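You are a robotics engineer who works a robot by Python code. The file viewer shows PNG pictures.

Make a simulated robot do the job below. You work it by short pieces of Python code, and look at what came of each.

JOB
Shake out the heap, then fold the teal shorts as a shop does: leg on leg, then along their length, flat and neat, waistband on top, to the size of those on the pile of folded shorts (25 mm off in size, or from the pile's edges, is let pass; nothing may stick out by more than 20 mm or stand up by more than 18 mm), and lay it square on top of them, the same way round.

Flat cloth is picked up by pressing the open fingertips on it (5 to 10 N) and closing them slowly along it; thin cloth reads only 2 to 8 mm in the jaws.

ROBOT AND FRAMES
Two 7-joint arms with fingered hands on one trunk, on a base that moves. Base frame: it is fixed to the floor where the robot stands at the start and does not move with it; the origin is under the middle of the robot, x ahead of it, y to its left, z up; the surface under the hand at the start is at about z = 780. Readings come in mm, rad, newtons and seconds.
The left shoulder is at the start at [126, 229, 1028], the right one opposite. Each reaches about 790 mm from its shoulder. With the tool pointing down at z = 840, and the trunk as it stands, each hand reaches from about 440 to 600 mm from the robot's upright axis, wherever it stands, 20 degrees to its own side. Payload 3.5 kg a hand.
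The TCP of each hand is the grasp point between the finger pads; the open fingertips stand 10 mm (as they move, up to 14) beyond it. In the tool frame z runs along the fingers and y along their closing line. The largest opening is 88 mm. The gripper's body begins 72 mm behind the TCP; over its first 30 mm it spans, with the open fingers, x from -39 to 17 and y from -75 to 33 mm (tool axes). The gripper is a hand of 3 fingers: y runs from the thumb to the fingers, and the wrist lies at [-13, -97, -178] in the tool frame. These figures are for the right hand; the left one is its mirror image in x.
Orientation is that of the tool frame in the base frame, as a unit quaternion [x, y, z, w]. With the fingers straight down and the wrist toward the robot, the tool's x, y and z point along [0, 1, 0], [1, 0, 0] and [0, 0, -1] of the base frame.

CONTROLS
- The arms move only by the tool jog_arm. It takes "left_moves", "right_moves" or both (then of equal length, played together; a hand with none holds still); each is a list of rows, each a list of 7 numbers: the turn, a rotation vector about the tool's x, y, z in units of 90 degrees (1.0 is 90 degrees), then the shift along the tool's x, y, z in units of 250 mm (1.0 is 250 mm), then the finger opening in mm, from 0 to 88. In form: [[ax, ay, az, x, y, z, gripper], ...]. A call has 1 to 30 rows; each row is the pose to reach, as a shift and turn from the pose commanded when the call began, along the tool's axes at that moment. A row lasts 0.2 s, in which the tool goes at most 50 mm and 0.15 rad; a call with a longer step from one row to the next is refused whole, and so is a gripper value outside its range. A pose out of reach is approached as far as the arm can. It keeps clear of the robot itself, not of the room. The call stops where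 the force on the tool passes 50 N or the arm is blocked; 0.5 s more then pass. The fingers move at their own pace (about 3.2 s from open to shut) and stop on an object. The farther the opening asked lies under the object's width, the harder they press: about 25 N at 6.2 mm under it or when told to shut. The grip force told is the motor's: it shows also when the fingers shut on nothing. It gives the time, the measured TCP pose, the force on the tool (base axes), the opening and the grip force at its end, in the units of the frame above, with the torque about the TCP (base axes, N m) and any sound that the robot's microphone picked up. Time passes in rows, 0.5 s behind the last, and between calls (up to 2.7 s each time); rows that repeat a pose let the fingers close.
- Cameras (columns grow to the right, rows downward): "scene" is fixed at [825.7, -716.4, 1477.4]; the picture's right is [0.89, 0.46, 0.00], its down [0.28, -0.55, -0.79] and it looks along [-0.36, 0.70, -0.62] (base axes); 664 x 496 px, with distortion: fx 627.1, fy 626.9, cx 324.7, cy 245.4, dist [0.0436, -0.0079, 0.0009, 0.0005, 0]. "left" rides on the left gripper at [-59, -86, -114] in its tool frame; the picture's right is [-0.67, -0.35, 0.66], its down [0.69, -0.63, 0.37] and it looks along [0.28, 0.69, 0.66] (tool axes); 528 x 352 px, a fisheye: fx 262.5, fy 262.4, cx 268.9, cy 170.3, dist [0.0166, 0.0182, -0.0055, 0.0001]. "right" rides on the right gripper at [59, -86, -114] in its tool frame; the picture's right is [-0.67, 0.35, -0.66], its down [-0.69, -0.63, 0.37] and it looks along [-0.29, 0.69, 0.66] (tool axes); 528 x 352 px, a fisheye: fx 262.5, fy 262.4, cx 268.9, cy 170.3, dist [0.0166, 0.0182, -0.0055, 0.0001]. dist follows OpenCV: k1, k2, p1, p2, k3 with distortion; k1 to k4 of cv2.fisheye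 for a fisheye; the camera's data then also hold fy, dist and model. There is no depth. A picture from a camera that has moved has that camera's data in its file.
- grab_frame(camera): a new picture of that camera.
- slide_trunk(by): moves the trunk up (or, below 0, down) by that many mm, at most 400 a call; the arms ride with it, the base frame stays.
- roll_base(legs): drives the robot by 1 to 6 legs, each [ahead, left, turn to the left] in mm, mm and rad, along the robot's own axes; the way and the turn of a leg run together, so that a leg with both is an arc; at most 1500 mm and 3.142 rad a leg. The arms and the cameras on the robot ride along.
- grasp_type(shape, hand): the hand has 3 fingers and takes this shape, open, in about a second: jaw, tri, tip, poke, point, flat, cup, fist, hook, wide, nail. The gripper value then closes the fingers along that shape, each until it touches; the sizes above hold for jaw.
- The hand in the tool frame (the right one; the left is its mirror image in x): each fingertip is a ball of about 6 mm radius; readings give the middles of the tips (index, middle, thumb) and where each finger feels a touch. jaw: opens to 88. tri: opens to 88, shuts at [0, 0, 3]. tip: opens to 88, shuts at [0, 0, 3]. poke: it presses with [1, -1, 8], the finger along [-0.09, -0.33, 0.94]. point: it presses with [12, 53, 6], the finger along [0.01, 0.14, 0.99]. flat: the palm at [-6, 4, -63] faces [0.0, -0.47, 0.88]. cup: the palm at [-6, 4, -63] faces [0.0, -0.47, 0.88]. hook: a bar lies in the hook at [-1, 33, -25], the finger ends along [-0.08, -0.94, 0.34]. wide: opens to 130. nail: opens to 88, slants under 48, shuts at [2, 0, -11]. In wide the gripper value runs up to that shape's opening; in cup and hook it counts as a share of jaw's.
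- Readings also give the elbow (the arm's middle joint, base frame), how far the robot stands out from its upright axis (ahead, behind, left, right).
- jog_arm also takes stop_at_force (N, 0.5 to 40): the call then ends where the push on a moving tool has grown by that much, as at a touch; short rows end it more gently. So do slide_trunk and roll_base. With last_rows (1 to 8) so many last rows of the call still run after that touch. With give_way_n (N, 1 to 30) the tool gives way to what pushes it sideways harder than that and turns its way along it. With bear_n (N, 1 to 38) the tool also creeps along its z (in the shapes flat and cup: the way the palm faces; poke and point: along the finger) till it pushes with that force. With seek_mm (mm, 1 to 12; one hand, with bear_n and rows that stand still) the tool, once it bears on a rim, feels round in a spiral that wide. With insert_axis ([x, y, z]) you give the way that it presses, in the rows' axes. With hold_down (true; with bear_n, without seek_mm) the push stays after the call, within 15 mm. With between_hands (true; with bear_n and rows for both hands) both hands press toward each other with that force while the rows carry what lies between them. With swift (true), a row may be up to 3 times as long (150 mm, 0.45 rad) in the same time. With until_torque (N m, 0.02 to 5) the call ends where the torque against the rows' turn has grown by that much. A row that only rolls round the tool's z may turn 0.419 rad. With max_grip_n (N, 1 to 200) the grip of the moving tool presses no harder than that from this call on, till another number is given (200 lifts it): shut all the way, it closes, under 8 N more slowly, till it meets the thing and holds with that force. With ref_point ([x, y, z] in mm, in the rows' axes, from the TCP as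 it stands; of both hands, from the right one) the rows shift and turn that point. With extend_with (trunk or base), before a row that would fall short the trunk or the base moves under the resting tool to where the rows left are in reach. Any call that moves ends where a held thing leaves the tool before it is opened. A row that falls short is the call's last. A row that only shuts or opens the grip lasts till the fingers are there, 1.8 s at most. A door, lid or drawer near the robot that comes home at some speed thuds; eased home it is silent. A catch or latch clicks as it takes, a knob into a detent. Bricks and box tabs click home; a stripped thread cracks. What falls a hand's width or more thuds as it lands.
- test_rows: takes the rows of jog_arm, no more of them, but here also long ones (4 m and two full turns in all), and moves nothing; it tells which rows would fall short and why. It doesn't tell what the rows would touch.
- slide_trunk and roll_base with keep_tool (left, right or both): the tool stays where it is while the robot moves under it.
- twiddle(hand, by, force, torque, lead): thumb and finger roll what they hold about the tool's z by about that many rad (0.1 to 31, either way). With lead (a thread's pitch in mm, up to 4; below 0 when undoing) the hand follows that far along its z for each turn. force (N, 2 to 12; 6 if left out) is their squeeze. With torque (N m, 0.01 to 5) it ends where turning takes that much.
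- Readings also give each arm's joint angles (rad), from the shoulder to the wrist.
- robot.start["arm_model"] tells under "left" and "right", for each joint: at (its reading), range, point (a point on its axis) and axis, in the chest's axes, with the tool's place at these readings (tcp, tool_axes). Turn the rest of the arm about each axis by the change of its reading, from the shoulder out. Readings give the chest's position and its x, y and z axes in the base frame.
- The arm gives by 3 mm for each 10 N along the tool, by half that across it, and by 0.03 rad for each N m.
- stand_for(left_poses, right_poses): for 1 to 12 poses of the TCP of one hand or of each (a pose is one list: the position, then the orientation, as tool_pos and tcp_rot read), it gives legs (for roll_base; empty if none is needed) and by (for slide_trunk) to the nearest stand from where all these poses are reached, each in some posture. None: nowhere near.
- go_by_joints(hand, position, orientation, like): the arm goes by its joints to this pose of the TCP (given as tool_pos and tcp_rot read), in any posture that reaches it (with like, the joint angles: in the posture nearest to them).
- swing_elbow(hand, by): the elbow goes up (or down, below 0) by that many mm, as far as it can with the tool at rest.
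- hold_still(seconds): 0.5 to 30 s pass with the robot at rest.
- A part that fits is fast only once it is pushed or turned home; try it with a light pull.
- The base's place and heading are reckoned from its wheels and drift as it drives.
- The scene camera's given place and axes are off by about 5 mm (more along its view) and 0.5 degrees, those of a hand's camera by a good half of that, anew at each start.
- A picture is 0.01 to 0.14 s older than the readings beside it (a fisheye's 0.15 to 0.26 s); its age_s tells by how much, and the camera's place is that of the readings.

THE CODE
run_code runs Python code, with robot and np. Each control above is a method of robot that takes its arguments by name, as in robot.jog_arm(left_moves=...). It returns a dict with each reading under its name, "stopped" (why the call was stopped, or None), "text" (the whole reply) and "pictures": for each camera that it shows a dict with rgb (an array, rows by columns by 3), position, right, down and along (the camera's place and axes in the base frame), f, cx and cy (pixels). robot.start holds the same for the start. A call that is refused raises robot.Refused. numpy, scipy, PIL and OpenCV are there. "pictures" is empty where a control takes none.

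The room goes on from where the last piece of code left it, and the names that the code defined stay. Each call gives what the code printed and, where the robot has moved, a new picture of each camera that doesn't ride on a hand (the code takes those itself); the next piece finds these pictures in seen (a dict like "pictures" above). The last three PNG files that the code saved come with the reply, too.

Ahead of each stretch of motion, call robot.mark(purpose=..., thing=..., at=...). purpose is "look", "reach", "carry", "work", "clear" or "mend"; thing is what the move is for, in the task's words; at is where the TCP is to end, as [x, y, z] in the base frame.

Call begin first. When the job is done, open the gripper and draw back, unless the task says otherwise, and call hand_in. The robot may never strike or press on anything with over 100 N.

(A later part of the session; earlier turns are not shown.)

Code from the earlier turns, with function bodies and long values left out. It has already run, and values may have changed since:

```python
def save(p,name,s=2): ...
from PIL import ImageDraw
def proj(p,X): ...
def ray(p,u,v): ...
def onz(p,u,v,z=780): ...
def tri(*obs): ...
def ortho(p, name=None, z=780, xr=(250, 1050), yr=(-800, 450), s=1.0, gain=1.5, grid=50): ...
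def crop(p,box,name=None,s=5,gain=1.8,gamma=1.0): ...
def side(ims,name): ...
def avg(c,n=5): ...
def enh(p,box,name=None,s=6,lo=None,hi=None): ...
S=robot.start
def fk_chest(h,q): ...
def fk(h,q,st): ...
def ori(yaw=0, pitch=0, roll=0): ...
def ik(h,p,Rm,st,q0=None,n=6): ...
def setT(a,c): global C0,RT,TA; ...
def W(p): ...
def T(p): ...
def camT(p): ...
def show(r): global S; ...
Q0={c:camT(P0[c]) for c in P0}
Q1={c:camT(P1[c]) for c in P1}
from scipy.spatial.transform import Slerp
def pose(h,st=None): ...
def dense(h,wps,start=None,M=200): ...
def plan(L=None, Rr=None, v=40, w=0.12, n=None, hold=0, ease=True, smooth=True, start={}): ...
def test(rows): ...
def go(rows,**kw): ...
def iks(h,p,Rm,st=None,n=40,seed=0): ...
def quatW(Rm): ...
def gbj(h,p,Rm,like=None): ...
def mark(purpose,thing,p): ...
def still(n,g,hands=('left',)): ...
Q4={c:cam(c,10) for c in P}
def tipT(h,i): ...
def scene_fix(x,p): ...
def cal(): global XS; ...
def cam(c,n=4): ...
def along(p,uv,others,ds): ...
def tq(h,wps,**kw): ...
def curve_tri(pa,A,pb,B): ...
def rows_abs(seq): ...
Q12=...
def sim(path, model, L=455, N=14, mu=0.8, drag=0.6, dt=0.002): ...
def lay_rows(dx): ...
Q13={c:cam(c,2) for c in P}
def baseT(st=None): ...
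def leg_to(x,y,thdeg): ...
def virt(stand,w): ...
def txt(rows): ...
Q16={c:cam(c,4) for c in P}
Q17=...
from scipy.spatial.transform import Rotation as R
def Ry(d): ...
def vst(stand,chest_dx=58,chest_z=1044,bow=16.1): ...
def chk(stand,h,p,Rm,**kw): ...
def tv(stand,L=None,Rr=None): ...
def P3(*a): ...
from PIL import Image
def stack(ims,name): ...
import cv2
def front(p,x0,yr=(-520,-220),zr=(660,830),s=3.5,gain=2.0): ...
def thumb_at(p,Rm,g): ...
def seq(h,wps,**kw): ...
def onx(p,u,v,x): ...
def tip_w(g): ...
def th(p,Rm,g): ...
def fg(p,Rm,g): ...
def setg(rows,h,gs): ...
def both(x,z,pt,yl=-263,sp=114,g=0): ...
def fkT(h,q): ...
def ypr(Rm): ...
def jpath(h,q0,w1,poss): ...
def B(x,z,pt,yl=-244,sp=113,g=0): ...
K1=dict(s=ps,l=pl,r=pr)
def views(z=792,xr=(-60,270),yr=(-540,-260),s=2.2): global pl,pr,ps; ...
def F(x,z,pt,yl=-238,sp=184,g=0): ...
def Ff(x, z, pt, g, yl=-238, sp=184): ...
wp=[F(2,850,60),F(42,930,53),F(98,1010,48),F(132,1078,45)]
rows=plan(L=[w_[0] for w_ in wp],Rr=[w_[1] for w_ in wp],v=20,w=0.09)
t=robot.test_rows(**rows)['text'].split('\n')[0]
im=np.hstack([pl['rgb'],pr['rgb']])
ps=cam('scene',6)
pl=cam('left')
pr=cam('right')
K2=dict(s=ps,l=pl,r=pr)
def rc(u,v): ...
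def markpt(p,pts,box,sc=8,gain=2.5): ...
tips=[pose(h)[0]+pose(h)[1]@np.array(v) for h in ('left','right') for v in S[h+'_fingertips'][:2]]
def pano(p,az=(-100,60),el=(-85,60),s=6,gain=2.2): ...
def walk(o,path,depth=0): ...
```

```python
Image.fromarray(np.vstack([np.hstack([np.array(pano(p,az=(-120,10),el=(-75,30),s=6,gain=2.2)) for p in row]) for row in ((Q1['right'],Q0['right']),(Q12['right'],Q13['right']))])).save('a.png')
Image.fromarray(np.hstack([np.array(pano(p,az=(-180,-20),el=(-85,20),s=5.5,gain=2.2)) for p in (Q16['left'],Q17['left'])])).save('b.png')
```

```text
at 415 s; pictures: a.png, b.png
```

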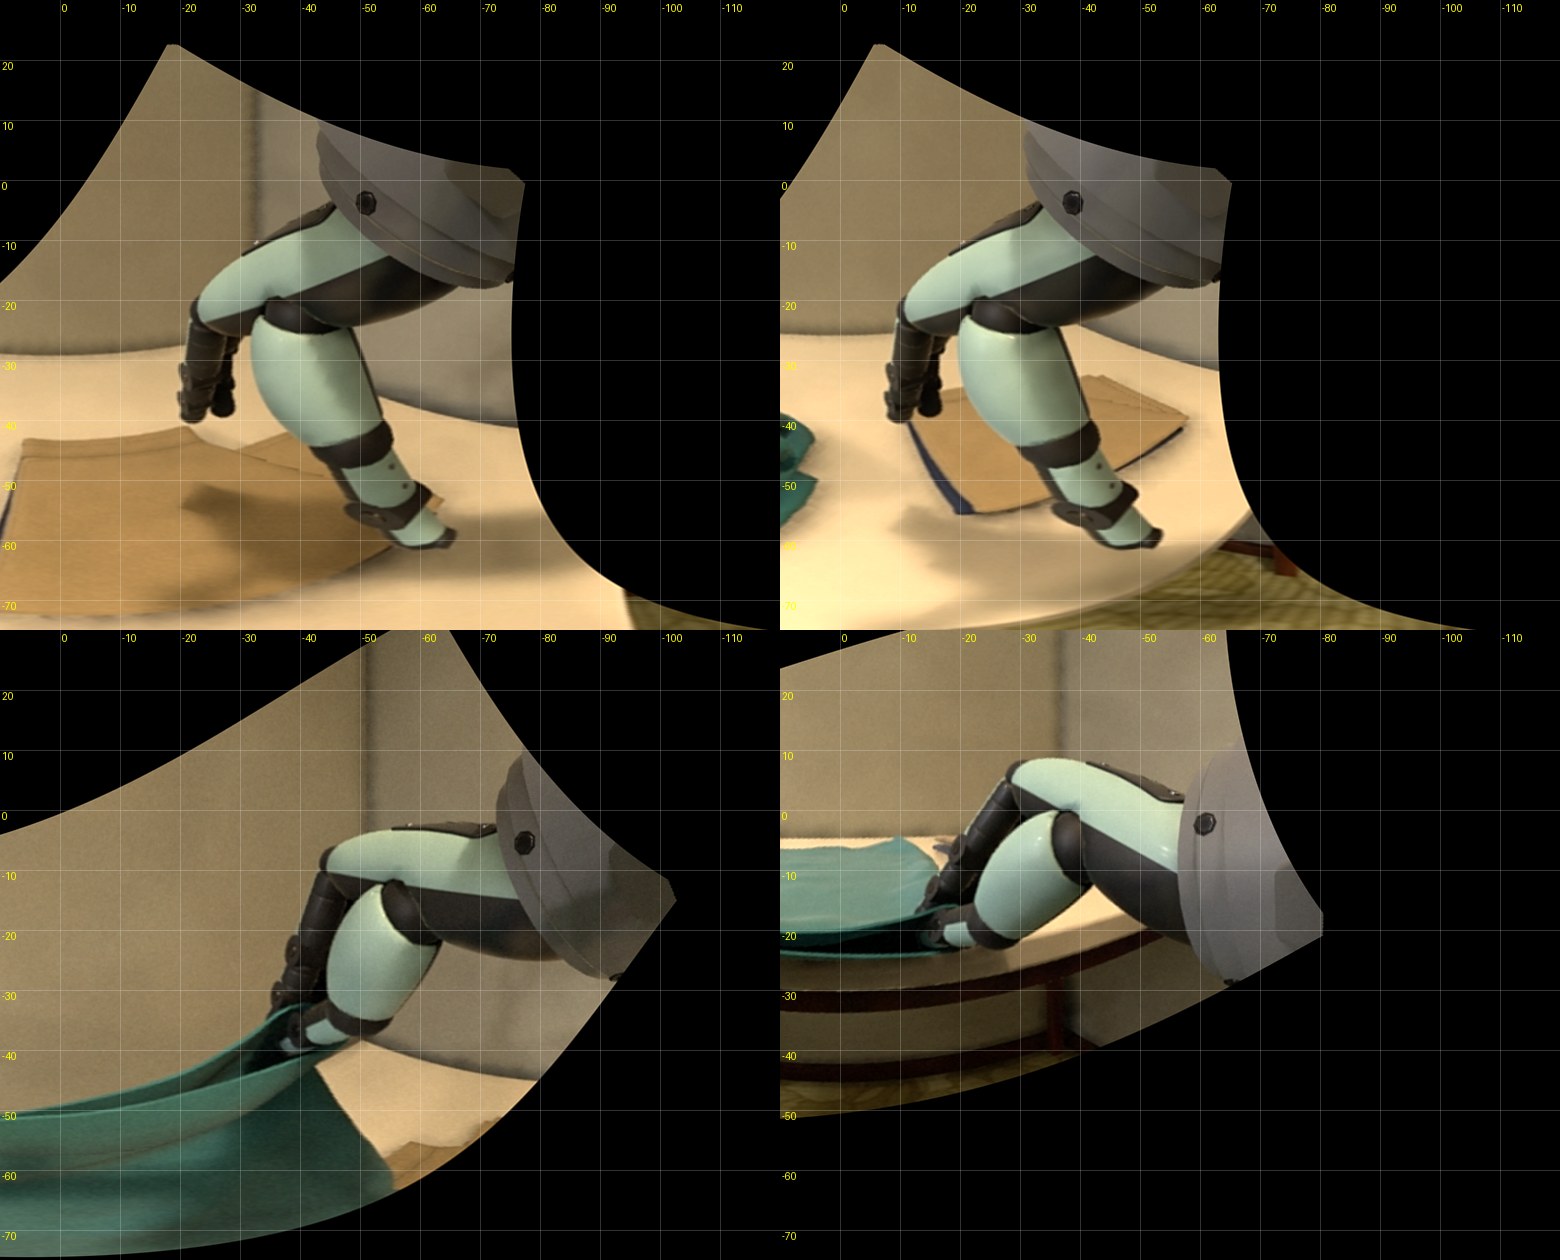

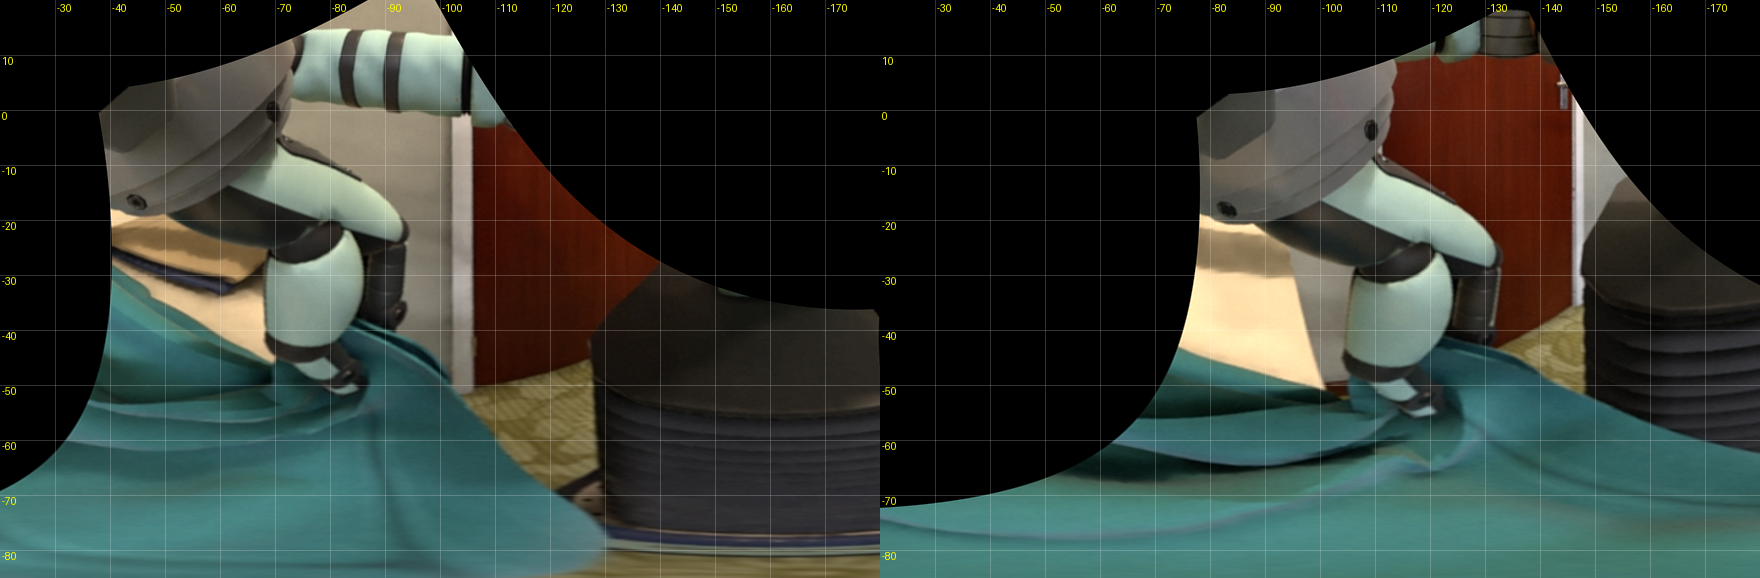

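```python
def track(h,q0,poses,st,nsub=8):
    q=np.array(q0,float); out=[]
    a0,b0,_=fk(h,q,st); prev=(a0,b0)
    for (p,Rm,_g) in poses:
        pw=W(p); Rw=RT@Rm; Sl=Slerp([0,1],R.from_matrix([prev[1],Rw]))
        for k in range(1,nsub+1):
            pt=prev[0]+(pw-prev[0])*k/nsub; Rt=Sl(k/nsub).as_matrix()
            for it in range(4):
                a,b,pts=fk(h,q,st); e=np.r_[pt-a,200*R.from_matrix(Rt@b.T).as_rotvec()]
                J=np.zeros((6,7))
                for j in range(7):
                    d=np.zeros(7); d[j]=1e-4; a2,b2,_=fk(h,q+d,st); J[:,j]=np.r_[a2-a,200*R.from_matrix(b2@b.T).as_rotvec()]/1e-4
                q=q+J.T@np.linalg.solve(J@J.T+4*np.eye(6),e)
        a,b,pts=fk(h,q,st); out.append((q.copy(),T(pts[3]),np.linalg.norm(a-pw))); prev=(pw,Rw)
    return out
for h,i,q0 in (('left',0,[0.37,0.23,-0.4,1.85,-1.21,-0.48,1.59]),('right',1,[0.6,0.52,-0.78,1.84,-0.95,-0.98,1.91])):
    o=track(h,q0,[w_[i] for w_ in [F(2,850,60),F(42,930,53),F(98,1010,48),F(132,1078,45)]],S)
    print(h,np.round(o[-1][0],2),o[-1][1].round(),'real',np.round(S[h+'_joint angles'],2),T(S[h+'_elbow']).round())
YL=-600
path=[F(410,1060,45,yl=YL),F(415,1025,45,yl=YL),F(290,920,45,yl=YL),F(162,817,45,yl=YL),F(112,820,45,yl=YL),F(100,900,25,yl=YL)]
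for stand in [(-385,-560,0),(-375,-520,0),(-380,-540,-8),(-370,-500,-10),(-360,-480,-14),(-370,-540,-14)]:
    st=vst(stand); s=str(stand)
    for h,i in (('left',0),('right',1)):
        o=track(h,S[h+'_joint angles'],[w_[i] for w_ in path],st,nsub=5)
        s+='\n   '+h+' j4 '+str([round(x[0][3],2) for x in o])+' elb '+str([x[1].round().astype(int).tolist() for x in o])+' err %.0f'%max(x[2] for x in o)
    print(s); print('   ',tv(stand,[w_[0] for w_ in path],[w_[1] for w_ in path])[:150])
print(S['stands out'])
```

```text
left [ 1.34  0.4  -0.2   1.61  0.5  -1.38  0.9 ] [-210.  -66.  928.] real [ 1.34  0.41 -0.2   1.61  0.5  -1.39  0.91] [-212.  -65.  930.]
right [ 1.42  0.57 -0.45  1.59  0.56 -1.35  1.15] [-205. -644.  966.] real [ 1.42  0.57 -0.44  1.61  0.57 -1.36  1.15] [-206. -645.  966.]
(-385, -560, 0)
   left j4 [np.float64(0.99), np.float64(0.97), np.float64(1.63), np.float64(1.93), np.float64(2.06), np.float64(2.17)] elb [[22, -391, 992], [19, -388, 975], [-50, -357, 837], [-156, -329, 758], [-189, -328, 746], [-184, -455, 781]] err 0
   right j4 [np.float64(1.35), np.float64(1.34), np.float64(1.93), np.float64(2.25), np.float64(2.41), np.float64(2.56)] elb [[-9, -936, 981], [-14, -935, 963], [-112, -985, 865], [-253, -989, 801], [-299, -994, 802], [-189, -1031, 865]] err 0
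    right hand would fall short: row 6 (row 6: joint 4 at its end (1 is at the shoulder); short by 46.0 mm and 0.192 rad; another posture of the arm reach
(-375, -520, 0)
   left j4 [np.float64(0.9), np.float64(0.88), np.float64(1.55), np.float64(1.84), np.float64(1.96), np.float64(2.07)] elb [[27, -378, 1003], [24, -376, 987], [-39, -344, 845], [-138, -317, 765], [-169, -317, 752], [-178, -432, 789]] err 0
   right j4 [np.float64(1.38), np.float64(1.37), np.float64(1.94), np.float64(2.25), np.float64(2.4), np.float64(2.55)] elb [[-15, -922, 981], [-20, -920, 963], [-126, -968, 871], [-273, -962, 810], [-323, -963, 815], [-229, -1033, 914]] err 0
    right hand would fall short: row 6 (row 6: joint 4 at its end (1 is at the shoulder); short by 43.0 mm and 0.192 rad; another posture of the arm reach
(-380, -540, -8)
   left j4 [np.float64(1.22), np.float64(1.21), np.float64(1.77), np.float64(2.02), np.float64(2.13), np.float64(2.26)] elb [[52, -384, 961], [48, -379, 944], [-28, -353, 821], [-134, -321, 752], [-166, -321, 742], [-172, -455, 775]] err 0
   right j4 [np.float64(1.16), np.float64(1.15), np.float64(1.8), np.float64(2.16), np.float64(2.32), np.float64(2.46)] elb [[-27, -916, 999], [-30, -914, 981], [-126, -967, 869], [-263, -973, 798], [-308, -978, 797], [-207, -1020, 866]] err 0
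    every row is in reach
(-370, -500, -10)
   left j4 [np.float64(1.21), np.float64(1.2), np.float64(1.73), np.float64(1.96), np.float64(2.06), np.float64(2.18)] elb [[64, -372, 962], [60, -367, 945], [-13, -343, 824], [-113, -311, 755], [-144, -312, 745], [-163, -434, 781]] err 0
   right j4 [np.float64(1.14), np.float64(1.13), np.float64(1.79), np.float64(2.13), np.float64(2.3), np.float64(2.43)] elb [[-35, -897, 1002], [-37, -895, 984], [-139, -948, 874], [-279, -948, 805], [-327, -952, 807], [-240, -1015, 900]] err 0
    every row is in reach
(-360, -480, -14)
   left j4 [np.float64(1.31), np.float64(1.3), np.float64(1.79), np.float64(1.98), np.float64(2.07), np.float64(2.19)] elb [[83, -369, 950], [78, -362, 932], [3, -340, 818], [-95, -307, 753], [-125, -309, 743], [-153, -429, 780]] err 0
   right j4 [np.float64(1.07), np.float64(1.06), np.float64(1.74), np.float64(2.09), np.float64(2.26), np.float64(2.39)] elb [[-42, -883, 1010], [-43, -881, 993], [-147, -936, 878], [-286, -935, 808], [-334, -938, 809], [-255, -1005, 908]] err 0
    every row is in reach
(-370, -540, -14)
   left j4 [np.float64(1.44), np.float64(1.43), np.float64(1.92), np.float64(2.14), np.float64(2.24), np.float64(2.37)] elb [[77, -388, 934], [71, -380, 917], [-11, -356, 806], [-119, -318, 746], [-151, -318, 738], [-163, -465, 767]] err 0
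   right j4 [np.float64(1.05), np.float64(1.03), np.float64(1.74), np.float64(2.11), np.float64(2.28), np.float64(2.41)] elb [[-35, -908, 1011], [-37, -906, 993], [-130, -962, 870], [-264, -969, 794], [-308, -975, 791], [-208, -1010, 856]] err 0
    every row is in reach
[760.0, 260.0, 340.0, 380.0]
at 415 s; pictures: scene
```

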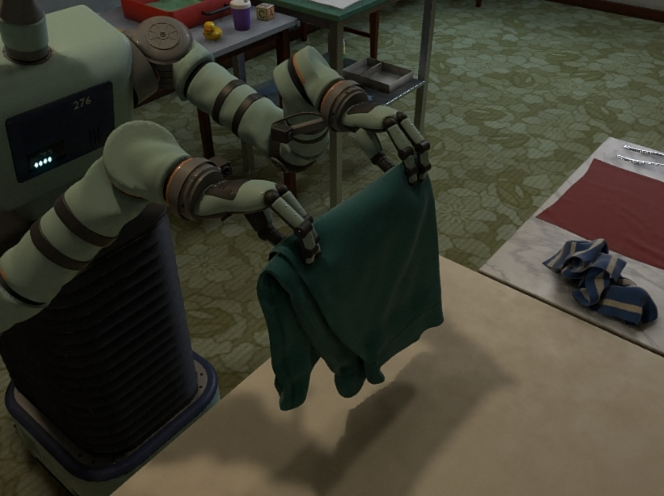

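```python
def jac(h,q,st):
    a,b,pts=fk(h,q,st); J=np.zeros((6,7)); Je=np.zeros((3,7))
    for j in range(7):
        d=np.zeros(7); d[j]=1e-4; a2,b2,p2=fk(h,q+d,st); J[:,j]=np.r_[a2-a,200*R.from_matrix(b2@b.T).as_rotvec()]/1e-4; Je[:,j]=(p2[3]-pts[3])/1e-4
    return a,b,pts,J,Je
def swing(h,q0,dz,st):
    q=np.array(q0,float); a0,b0,p0=fk(h,q,st); zt=p0[3][2]+dz
    for it in range(60):
        a,b,pts,J,Je=jac(h,q,st); n=np.linalg.svd(J)[2][-1]; s=Je[2]@n
        e=np.r_[a0-a,200*R.from_matrix(b0@b.T).as_rotvec()]
        q=q+np.linalg.pinv(J)@e+n*np.clip((zt-pts[3][2])/s,-.04,.04)
        if abs(zt-pts[3][2])<.3: break
    return q
def clear(h,q,st):
    a,b,pts=fk(h,q,st); Pt=np.array([T(p) for p in pts]); sh,el,wr=Pt[1],Pt[3],Pt[5]
    ct=1e9;cw=1e9
    for (p1,r1),(p2,r2) in (((sh,70),(el,66)),((el,66),(wr,52))):
        for u in np.linspace(0,1,8):
            p=p1+(p2-p1)*u; r_=r1+(r2-r1)*u
            ct=min(ct,np.hypot(max(0,-p[0]),max(0,p[2]-780,735-p[2]))-r_); cw=min(cw,p[1]+1040-r_-8)
    return ct,cw
qs={('left',d):swing('left',S['left_joint angles'],d,S) for d in (0,40,70)}
qs.update({('right',d):swing('right',S['right_joint angles'],d,S) for d in (0,-30,-45)})
for k,q in qs.items(): print(k,np.round(q,2),T(fk(k[0],q,S)[2][3]).round())
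path=[F(410,1060,45,yl=YL),F(415,1025,45,yl=YL),F(350,972,45,yl=YL),F(290,920,45,yl=YL),F(225,865,45,yl=YL),F(162,817,45,yl=YL),F(112,820,45,yl=YL),F(130,900,30,yl=YL)]
import time as _t; t0=_t.time()
for stand in [(-385,-540,0),(-390,-530,-6),(-380,-520,-10),(-370,-490,-12)]:
    st=vst(stand); print(stand)
    for (h,d),q in qs.items():
        o=track(h,q,[w_[h=='right'] for w_ in path],st,nsub=3); c=np.array([clear(h,x[0],st) for x in o])
        print('   ',h,d,'j4 %.2f..%.2f'%(min(x[0][3] for x in o),max(x[0][3] for x in o)),'j2min %.2f'%min(x[0][1] for x in o),'table',c[:,0].round().astype(int).tolist(),'wall',c[:,1].round().astype(int).tolist() if h=='right' else '')
print(_t.time()-t0)
```

```text
('left', 0) [ 1.34  0.41 -0.2   1.61  0.5  -1.39  0.91] [-210.  -65.  929.]
('left', 40) [ 1.41  0.63 -0.45  1.62  0.6  -1.34  1.16] [-207.  -15.  969.]
('left', 70) [ 1.48  0.75 -0.62  1.62  0.65 -1.29  1.3 ] [-209.    8.  999.]
('right', 0) [ 1.42  0.57 -0.44  1.61  0.57 -1.36  1.15] [-205. -644.  965.]
('right', -30) [ 1.36  0.4  -0.26  1.61  0.49 -1.4   0.96] [-208. -607.  935.]
('right', -45) [ 1.34  0.29 -0.13  1.6   0.43 -1.4   0.83] [-212. -579.  920.]
(-385, -540, 0)
    left 0 j4 0.89..2.05 j2min -0.27 table [156, 139, 56, 13, 17, 32, 68, 79] wall 
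    left 40 j4 0.89..2.06 j2min -0.09 table [176, 159, 86, 31, 8, 24, 54, 47] wall 
    left 70 j4 0.90..2.07 j2min 0.01 table [191, 174, 107, 53, 12, 15, 36, 25] wall 
    right 0 j4 1.33..2.46 j2min 0.74 table [138, 120, 82, 71, 61, 45, 72, 140] wall [39, 41, 8, -9, -15, -10, -13, -57]
    right -30 j4 1.32..2.46 j2min 0.54 table [109, 92, 49, 47, 49, 45, 72, 116] wall [69, 69, 44, 31, 28, 35, 34, -7]
    right -45 j4 1.32..2.46 j2min 0.40 table [94, 77, 32, 34, 43, 45, 72, 104] wall [93, 93, 74, 65, 63, 68, 68, 35]
(-390, -530, -6)
    left 0 j4 1.05..2.11 j2min -0.23 table [135, 118, 42, -2, 8, 29, 65, 73] wall 
    left 40 j4 1.05..2.12 j2min -0.04 table [159, 142, 74, 20, -6, 16, 46, 38] wall 
    left 70 j4 1.06..2.13 j2min 0.06 table [177, 160, 98, 46, 1, 1, 21, 13] wall 
    right 0 j4 1.13..2.36 j2min 0.70 table [157, 140, 96, 77, 63, 45, 72, 141] wall [58, 60, 23, 4, -4, 0, -6, -45]
    right -30 j4 1.13..2.36 j2min 0.55 table [133, 117, 69, 57, 53, 45, 72, 121] wall [81, 82, 52, 39, 34, 38, 35, 0]
    right -45 j4 1.13..2.36 j2min 0.43 table [120, 104, 55, 46, 47, 45, 72, 110] wall [100, 100, 78, 68, 65, 68, 67, 39]
(-380, -520, -10)
    left 0 j4 1.21..2.18 j2min -0.22 table [115, 98, 28, -19, -3, 23, 60, 65] wall 
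    left 40 j4 1.21..2.18 j2min -0.04 table [143, 126, 63, 11, -24, 2, 32, 26] wall 
    left 70 j4 1.22..2.19 j2min 0.07 table [164, 147, 89, 39, -8, -19, 2, -1] wall 
    right 0 j4 1.07..2.33 j2min 0.63 table [164, 147, 101, 79, 64, 45, 72, 144] wall [65, 67, 29, 11, 3, 7, 1, -39]
    right -30 j4 1.07..2.33 j2min 0.52 table [141, 125, 76, 60, 54, 45, 72, 125] wall [86, 87, 57, 43, 39, 43, 40, 3]
    right -45 j4 1.07..2.33 j2min 0.43 table [129, 113, 61, 50, 49, 45, 72, 113] wall [103, 104, 81, 71, 69, 72, 70, 41]
(-370, -490, -12)
    left 0 j4 1.23..2.13 j2min -0.26 table [113, 95, 27, -23, -14, 17, 54, 59] wall 
    left 40 j4 1.23..2.14 j2min -0.08 table [141, 124, 61, 11, -32, -13, 15, 16] wall 
    left 70 j4 1.23..2.15 j2min 0.02 table [162, 145, 87, 37, -10, -34, -15, -11] wall 
    right 0 j4 1.06..2.31 j2min 0.65 table [168, 151, 108, 85, 66, 45, 72, 156] wall [79, 81, 42, 25, 19, 25, 21, -31]
    right -30 j4 1.05..2.31 j2min 0.54 table [145, 128, 82, 66, 58, 45, 72, 138] wall [99, 101, 70, 57, 53, 58, 56, 7]
    right -45 j4 1.05..2.31 j2min 0.46 table [132, 116, 67, 54, 52, 45, 72, 125] wall [117, 118, 94, 84, 82, 86, 84, 41]
4.912115573883057
at 415 s; pictures: none, as the robot has not moved
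```

```python
qs[('left',20)]=swing('left',S['left_joint angles'],20,S); qs[('right',-52)]=swing('right',S['right_joint angles'],-52,S)
path=[F(388,1060,45,yl=YL),F(390,1015,45,yl=YL),F(335,966,45,yl=YL),F(292,925,45,yl=YL),F(250,885,45,yl=YL),F(205,845,45,yl=YL),F(164,817,45,yl=YL),F(112,820,45,yl=YL),F(130,900,30,yl=YL)]
for stand in [(-405,-545,0),(-410,-570,0),(-420,-560,0),(-405,-575,3)]:
    st=vst(stand); print(stand,tv(stand,[w_[0] for w_ in path],[w_[1] for w_ in path])[:170])
    for (h,d) in (('left',0),('left',20),('right',-45),('right',-52)):
        q=qs[(h,d)]
        o=track(h,q,[w_[h=='right'] for w_ in path],st,nsub=3); c=np.array([clear(h,x[0],st) for x in o])
        print('   ',h,d,'j4 %.2f..%.2f'%(min(x[0][3] for x in o),max(x[0][3] for x in o)),'j2min %.2f'%min(x[0][1] for x in o),'table',c[:,0].round().astype(int).tolist(),'wall',c[:,1].round().astype(int).tolist() if h=='right' else '', 'elbow end',o[6][1].round())
```

```text
(-405, -545, 0) every row is in reach
    left 0 j4 0.94..2.01 j2min -0.24 table [151, 126, 58, 28, 24, 27, 34, 69, 84] wall  elbow end [-159. -327.  767.]
    left 20 j4 0.95..2.02 j2min -0.13 table [162, 137, 71, 35, 23, 24, 32, 65, 69] wall  elbow end [-134. -309.  781.]
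    right -45 j4 1.35..2.40 j2min 0.40 table [94, 71, 44, 41, 43, 43, 45, 72, 105] wall [90, 88, 73, 67, 64, 65, 67, 66, 41] elbow end [-278. -899.  755.]
    right -52 j4 1.35..2.40 j2min 0.31 table [86, 64, 36, 35, 39, 41, 44, 72, 99] wall [107, 105, 94, 89, 87, 88, 90, 89, 70] elbow end [-280. -876.  747.]
(-410, -570, 0) every row is in reach
    left 0 j4 1.00..2.07 j2min -0.19 table [144, 119, 54, 28, 25, 28, 36, 70, 85] wall  elbow end [-170. -336.  764.]
    left 20 j4 1.00..2.07 j2min -0.08 table [156, 131, 67, 34, 24, 26, 33, 68, 71] wall  elbow end [-145. -315.  778.]
    right -45 j4 1.33..2.39 j2min 0.37 table [96, 73, 43, 39, 41, 42, 44, 72, 97] wall [80, 78, 63, 56, 52, 52, 53, 52, 47] elbow end [-272. -913.  752.]
    right -52 j4 1.33..2.39 j2min 0.28 table [89, 66, 36, 34, 38, 40, 43, 72, 94] wall [96, 94, 83, 78, 75, 75, 76, 75, 77] elbow end [-275. -890.  745.]
(-420, -560, 0) every row is in reach
    left 0 j4 0.88..2.01 j2min -0.20 table [159, 134, 65, 38, 31, 31, 37, 71, 88] wall  elbow end [-172. -335.  768.]
    left 20 j4 0.88..2.01 j2min -0.09 table [169, 144, 77, 43, 31, 29, 35, 69, 75] wall  elbow end [-147. -315.  782.]
    right -45 j4 1.26..2.35 j2min 0.39 table [105, 83, 52, 45, 45, 43, 44, 72, 103] wall [87, 85, 69, 61, 58, 57, 59, 57, 44] elbow end [-275. -907.  755.]
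    right -52 j4 1.26..2.35 j2min 0.30 table [98, 76, 45, 40, 42, 41, 44, 72, 99] wall [102, 100, 88, 83, 80, 80, 81, 80, 74] elbow end [-278. -885.  747.]
(-405, -575, 3) every row is in reach
    left 0 j4 0.94..2.04 j2min -0.21 table [153, 127, 61, 34, 29, 30, 37, 71, 87] wall  elbow end [-174. -337.  766.]
    left 20 j4 0.94..2.05 j2min -0.10 table [164, 138, 73, 40, 29, 29, 34, 69, 74] wall  elbow end [-149. -317.  780.]
    right -45 j4 1.43..2.45 j2min 0.35 table [83, 59, 30, 32, 37, 40, 44, 72, 93] wall [77, 75, 61, 54, 51, 51, 53, 52, 46] elbow end [-271. -913.  751.]
    right -52 j4 1.43..2.45 j2min 0.26 table [75, 51, 24, 27, 34, 39, 43, 72, 89] wall [96, 93, 83, 78, 76, 76, 77, 77, 77] elbow end [-275. -889.  743.]
at 415 s; pictures: scene
```

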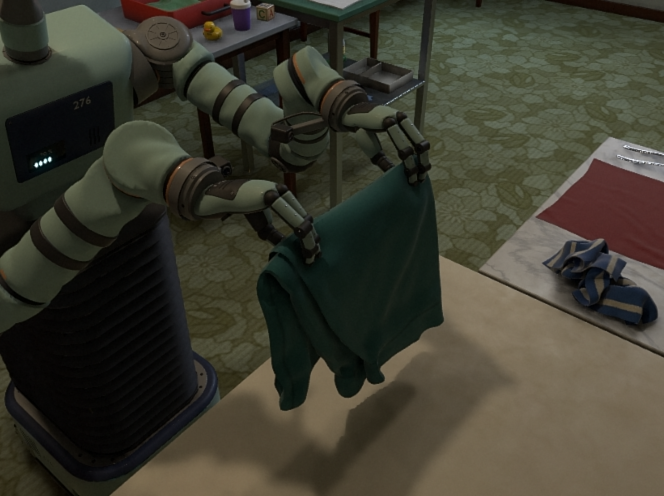

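```python
r=robot.swing_elbow(hand='right',by=-49); show(r); print(r['stands out'])
assert r['stopped'] is None
r=robot.roll_base(legs=[leg_to(-413,-558,0)]); show(r); print(baseT(), r['stands out'])
ps=cam('scene',6); pl=cam('left'); pr=cam('right')
K3=dict(s=ps,l=pl,r=pr)
tips=[pose(h)[0]+pose(h)[1]@np.array(v) for h in ('left','right') for v in S[h+'_fingertips'][:2]]
markpt(ps,[pl['position'],pr['position']]+tips,(100,200,500,496),sc=4).save('a.png')
print(pl['position'],pr['position'])
Image.fromarray(np.clip(np.hstack([pl['rgb'],pr['rgb']])*2.0,0,255).astype('uint8')).resize((1848,616),Image.BICUBIC).save('b.png')
```

```text
t 415.6 stopped None base [-126.9, -68.4, -0.21] trunk [-129.0, 325.0] chest [-546. -338. 1044.] [ 0.94 -0.2  -0.28]
left [ 134.3 -237.1 1076.8] F [0.3, -2.3, 1.3] open 5.8 grip 25.3 q [ 1.34  0.41 -0.2   1.61  0.5  -1.39  0.91] elb [-212.  -65.  931.]
right [ 131.2 -420.2 1077.4] F [1.5, -1.6, -0.1] open 5.8 grip 24.8 q [ 1.35  0.3  -0.15  1.6   0.44 -1.41  0.85] elb [-214. -582.  923.]
[760.0, 260.0, 340.0, 310.0]
t 418.2 stopped None base [14.5, -322.2, -0.213] trunk [-130.0, 325.0] chest [-355. -560. 1044.] [ 0.94 -0.2  -0.28]
left [ 325.6 -457.2 1076. ] F [0.1, -2.6, 0.6] open 5.8 grip 24.8 q [ 1.34  0.41 -0.2   1.61  0.5  -1.39  0.91] elb [ -23. -285.  930.]
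right [ 322.8 -640.5 1076.8] F [2.5, 0.2, 2.0] open 5.8 grip 24.7 q [ 1.35  0.3  -0.15  1.6   0.43 -1.41  0.85] elb [ -22. -802.  924.]
(array([-411.8408564 , -562.01565726]), np.float64(-0.001815160508686131)) [760.0, 250.0, 340.0, 310.0]
[ 177.28594641 -494.9333927  1098.2       ] [ 174.30643735 -601.73064231 1100.8       ]
at 421 s; pictures: scene, a.png, b.png
```

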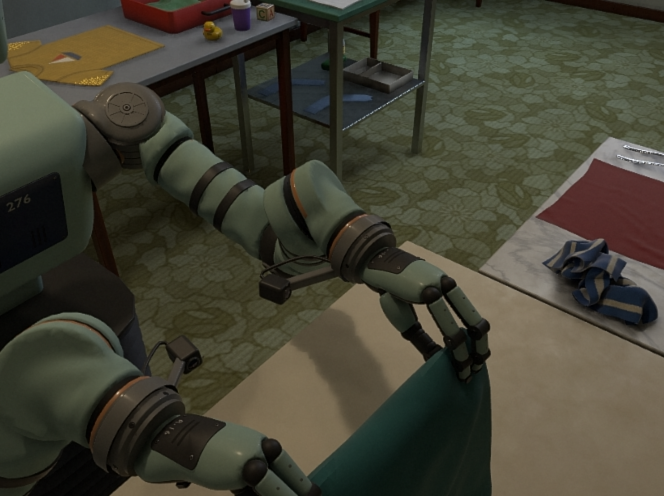

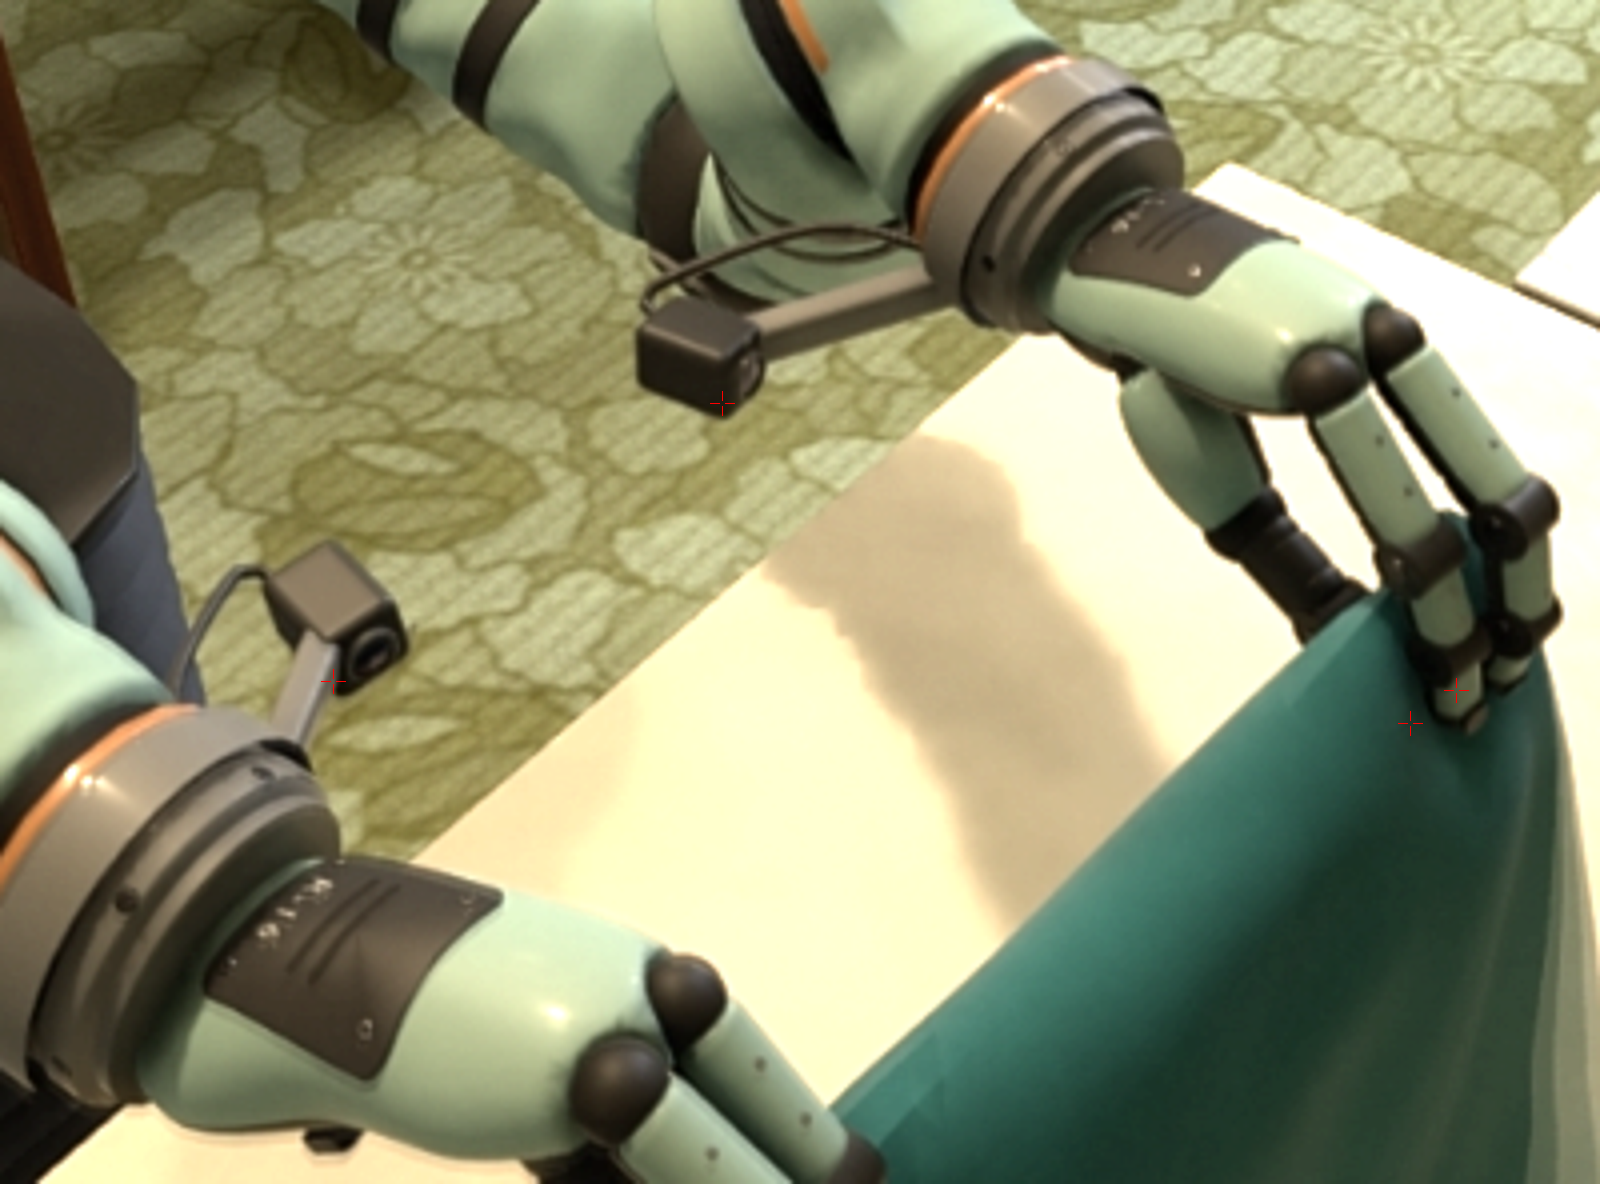

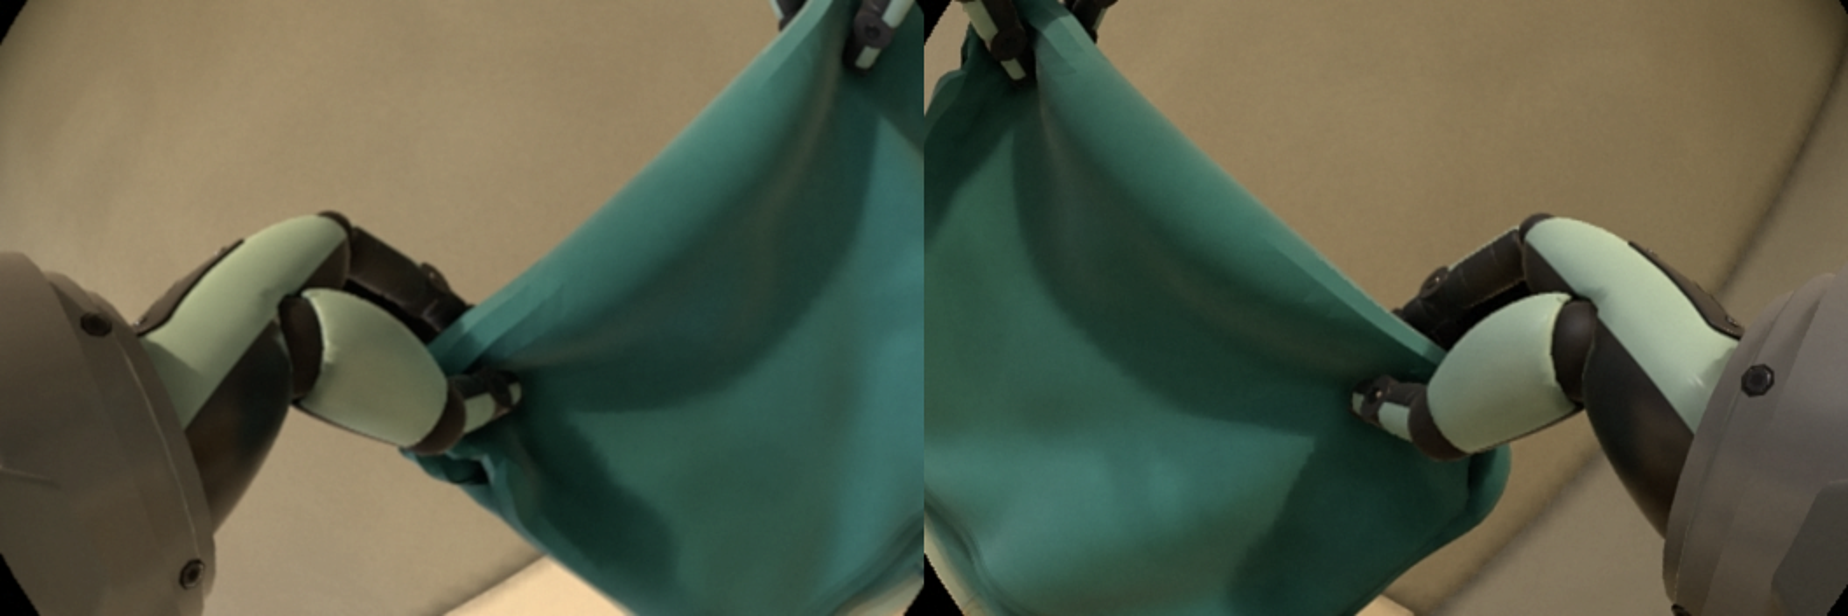

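```python
def px(box,sc,uv): return box[0]+uv[0]/sc-.5, box[1]+uv[1]/sc-.5
f2={'Llens':((545,212),1099),'Rlens':((165,425),1100),'Lk1':((1135,135),1150),'Lk2':((1210,95),1150),'Rk1':((428,585),1150),'Rk2':((492,538),1150)}
f3={'Llens':(750,375),'Rlens':(373,655),'Lk1':(1325,377),'Lk2':(1392,332),'Rk1':(620,1085),'Rk2':(688,992)}
for k,(uv,z) in f2.items():
    a=onz(K2['s'],*px((200,100),6,uv),z); b=onz(K3['s'],*px((100,200),4,f3[k]),z); print(k,a.round(1),b.round(1),(b-a).round(1))
print('odo',K2['l']['position'].round(1),K3['l']['position'].round(1),(K3['l']['position']-K2['l']['position']).round(1),(K3['r']['position']-K2['r']['position']).round(1))
ims_=[np.array(ortho(p,None,z=803,xr=(80,460),yr=(-900,-500),s=1.5,gain=1.6)) for p in (Q1['right'],Q1['left'],K1['l'])]
ims2=[np.array(ortho(p,None,z=803,xr=(80,460),yr=(-900,-500),s=1.5,gain=1.6)) for p in (Q0['right'],K1['r'],Q4['right'])]
Image.fromarray(np.vstack([np.hstack(ims_),np.hstack(ims2)])).save('a.png')
Image.fromarray(np.hstack([np.array(ortho(p,None,z=780,xr=(560,760),yr=(-1100,-850),s=2.4,gain=2.0)) for p in (K2['r'],K3['r'],Q1['right'])])).save('b.png')
```

```text
Llens [ -20.8 -265.2 1099. ] [ 176.3 -484.8 1099. ] [ 197.  -219.6    0. ]
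Rlens [ -18.9 -375.3 1100. ] [ 174.6 -592.1 1100. ] [ 193.5 -216.8    0. ]
Lk1 [ 112.  -243.3 1150. ] [ 302.  -454.9 1150. ] [ 190.  -211.6    0. ]
Lk2 [ 113.6 -221.2 1150. ] [ 305.1 -435.7 1150. ] [ 191.4 -214.5    0. ]
Rk1 [ 113.7 -435.5 1150. ] [ 304.4 -647.2 1150. ] [ 190.7 -211.7    0. ]
Rk2 [ 112.3 -419.4 1150. ] [ 301.3 -629.9 1150. ] [ 189.1 -210.5    0. ]
odo [ -13.4 -276.5 1098.9] [ 177.3 -494.9 1098.2] [ 190.7 -218.5   -0.7] [ 190.6 -217.9    0.6]
at 421 s; pictures: a.png, b.png
```

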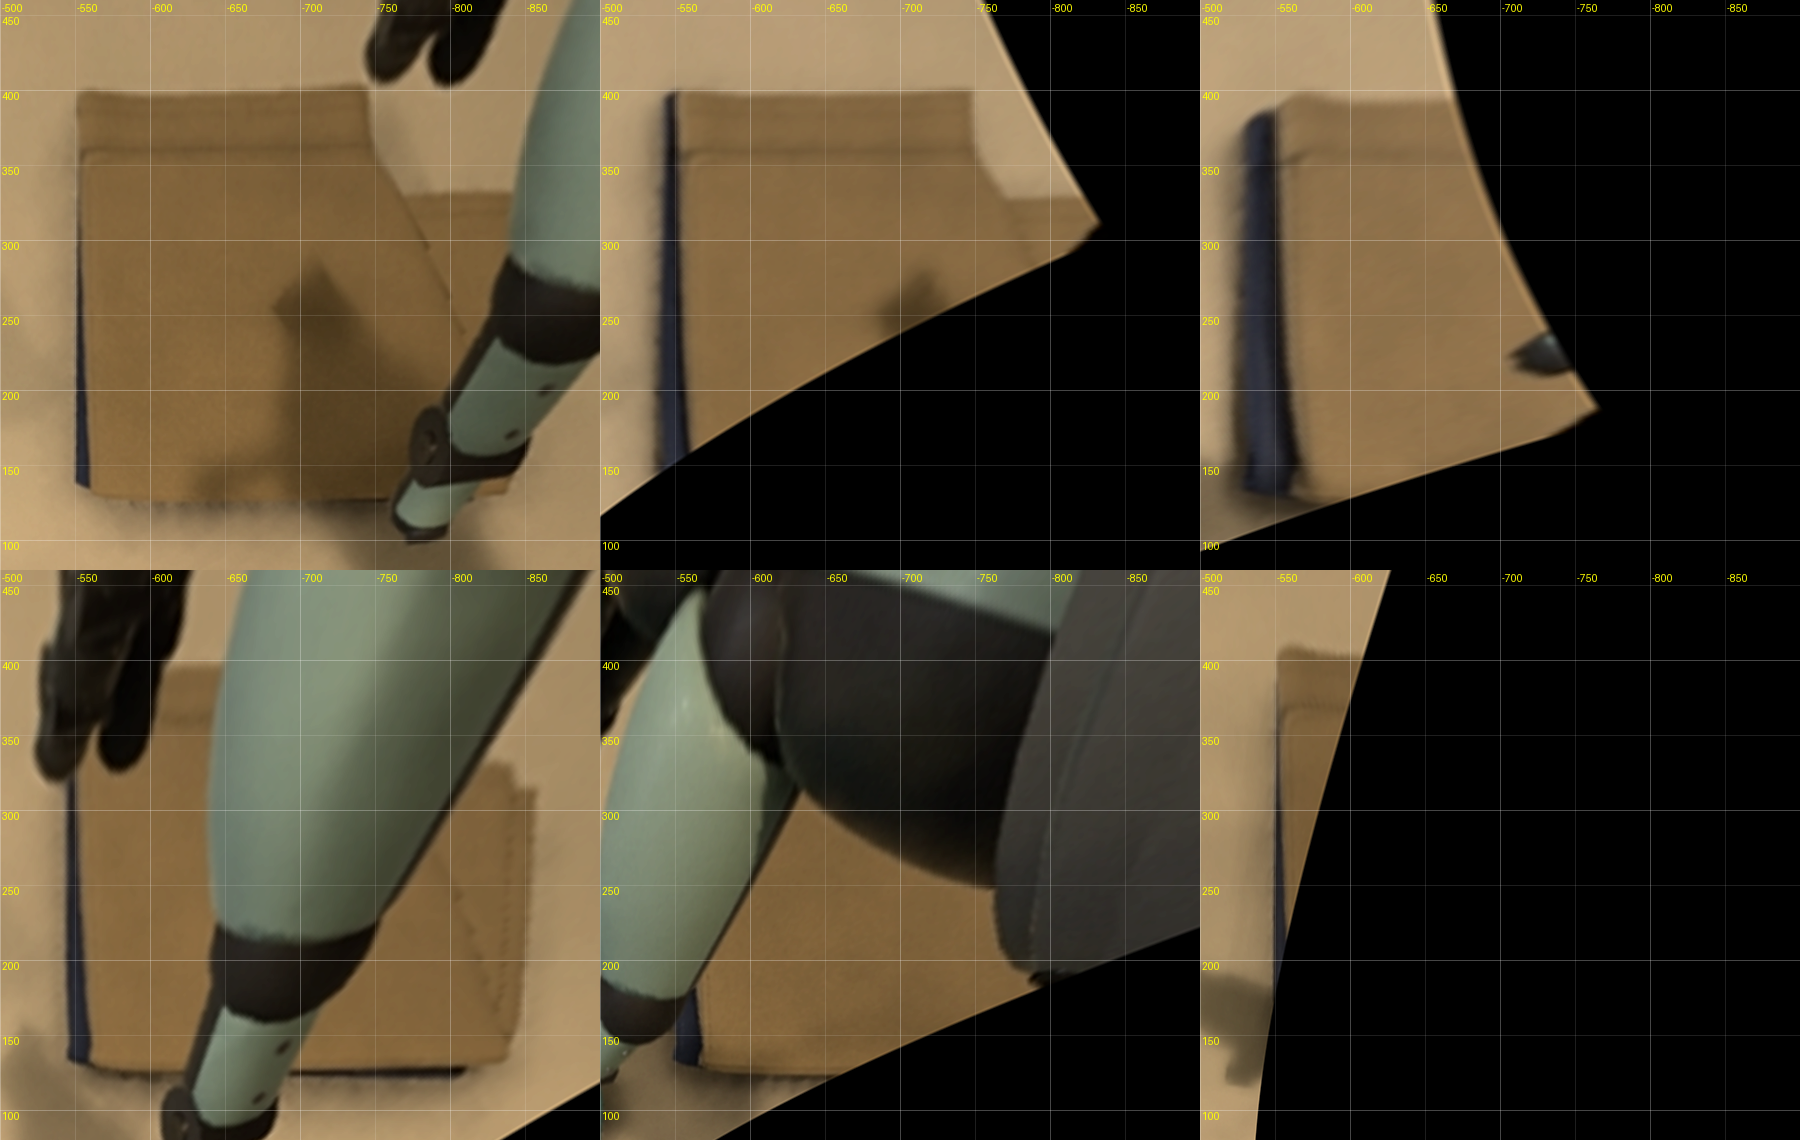

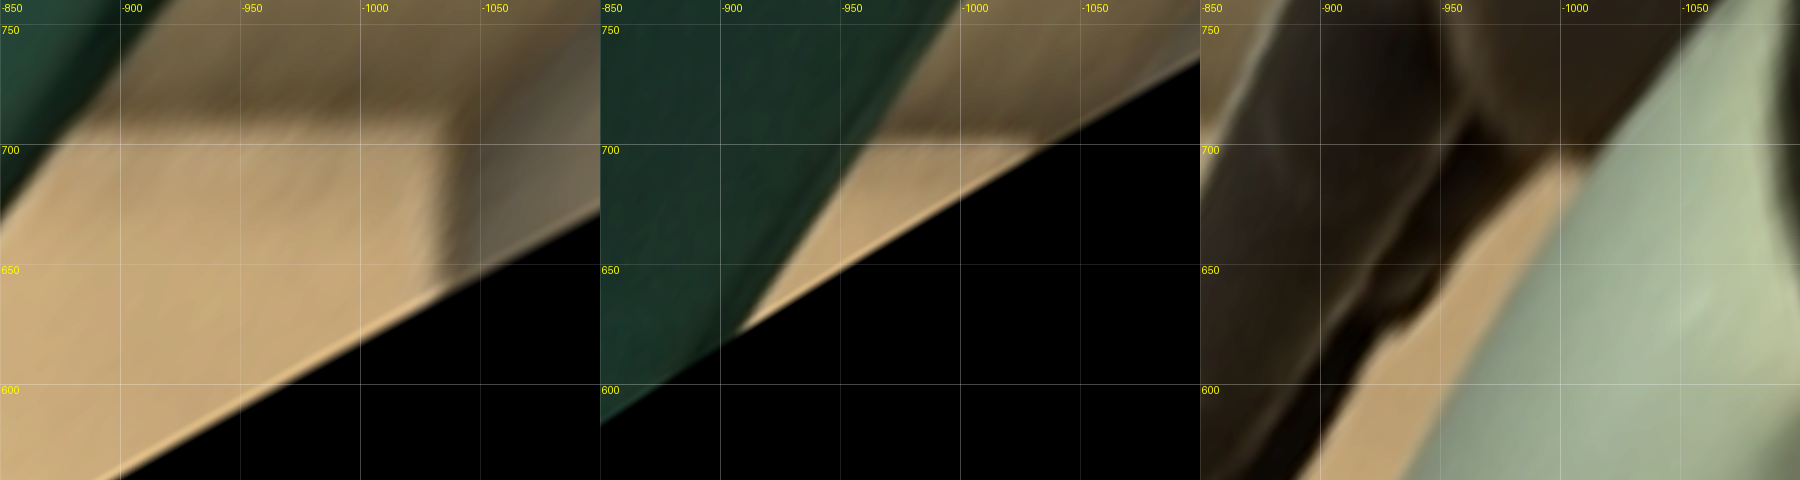

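```python
YL=-602
wp=[F(350,1072,45,yl=-530),F(375,1052,45,yl=YL)]
rows=plan(L=[w_[0] for w_ in wp],Rr=[w_[1] for w_ in wp],v=13,w=0.09)
t=robot.test_rows(**rows)['text'].split('\n')[0]; print(len(rows['left_moves']),t)
assert 'short' not in t
mark('carry','teal shorts: folded packet, onto the pile',P3(150,-602,818))
r=go(rows); print(r['stands out'])
ps=cam('scene'); pl=cam('left'); pr=cam('right')
K4=dict(s=ps,l=pl,r=pr)
Image.fromarray(np.clip(np.hstack([pl['rgb'],pr['rgb']])*2.0,0,255).astype('uint8')).resize((1848,616),Image.BICUBIC).save('b.png')
path=[F(374,1015,45,yl=YL),F(321,966,45,yl=YL),F(278,925,45,yl=YL),F(236,885,45,yl=YL),F(178,834,45,yl=YL),F(150,818,45,yl=YL),F(100,820,45,yl=YL)]
for h in ('left','right'):
    o=track(h,S[h+'_joint angles'],[w_[h=='right'] for w_ in path],S,nsub=3); c=np.array([clear(h,x[0],S) for x in o])
    print(h,'j4 %.2f..%.2f'%(min(x[0][3] for x in o),max(x[0][3] for x in o)),'j2min %.2f'%min(x[0][1] for x in o),'table',c[:,0].round().tolist(),'wall',c[:,1].round().tolist())
```

```text
15 every row is in reach
t 425.7 stopped None base [14.4, -322.0, -0.213] trunk [-130.0, 325.0] chest [-356. -560. 1044.] [ 0.94 -0.2  -0.28]
left [ 373.4 -602.  1052.3] F [0.5, -3.6, -0.6] open 5.8 grip 24.9 q [ 1.6   0.18 -0.44  1.07  0.2  -1.11  1.12] elb [  -8. -380.  985.]
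right [ 375.  -786.  1052.7] F [2.3, -0.2, 1.4] open 5.8 grip 24.8 q [ 1.27  0.56 -0.04  1.4   0.68 -1.08  0.54] elb [ -35. -887.  931.]
[810.0, 250.0, 310.0, 400.0]
left j4 1.06..2.02 j2min 0.13 table [118.0, 58.0, 32.0, 29.0, 35.0, 43.0, 77.0] wall [419.0, 419.0, 419.0, 419.0, 419.0, 419.0, 419.0]
right j4 1.41..2.36 j2min 0.39 table [69.0, 48.0, 45.0, 49.0, 49.0, 50.0, 80.0] wall [77.0, 63.0, 57.0, 54.0, 55.0, 56.0, 55.0]
at 426 s; pictures: scene, b.png
```

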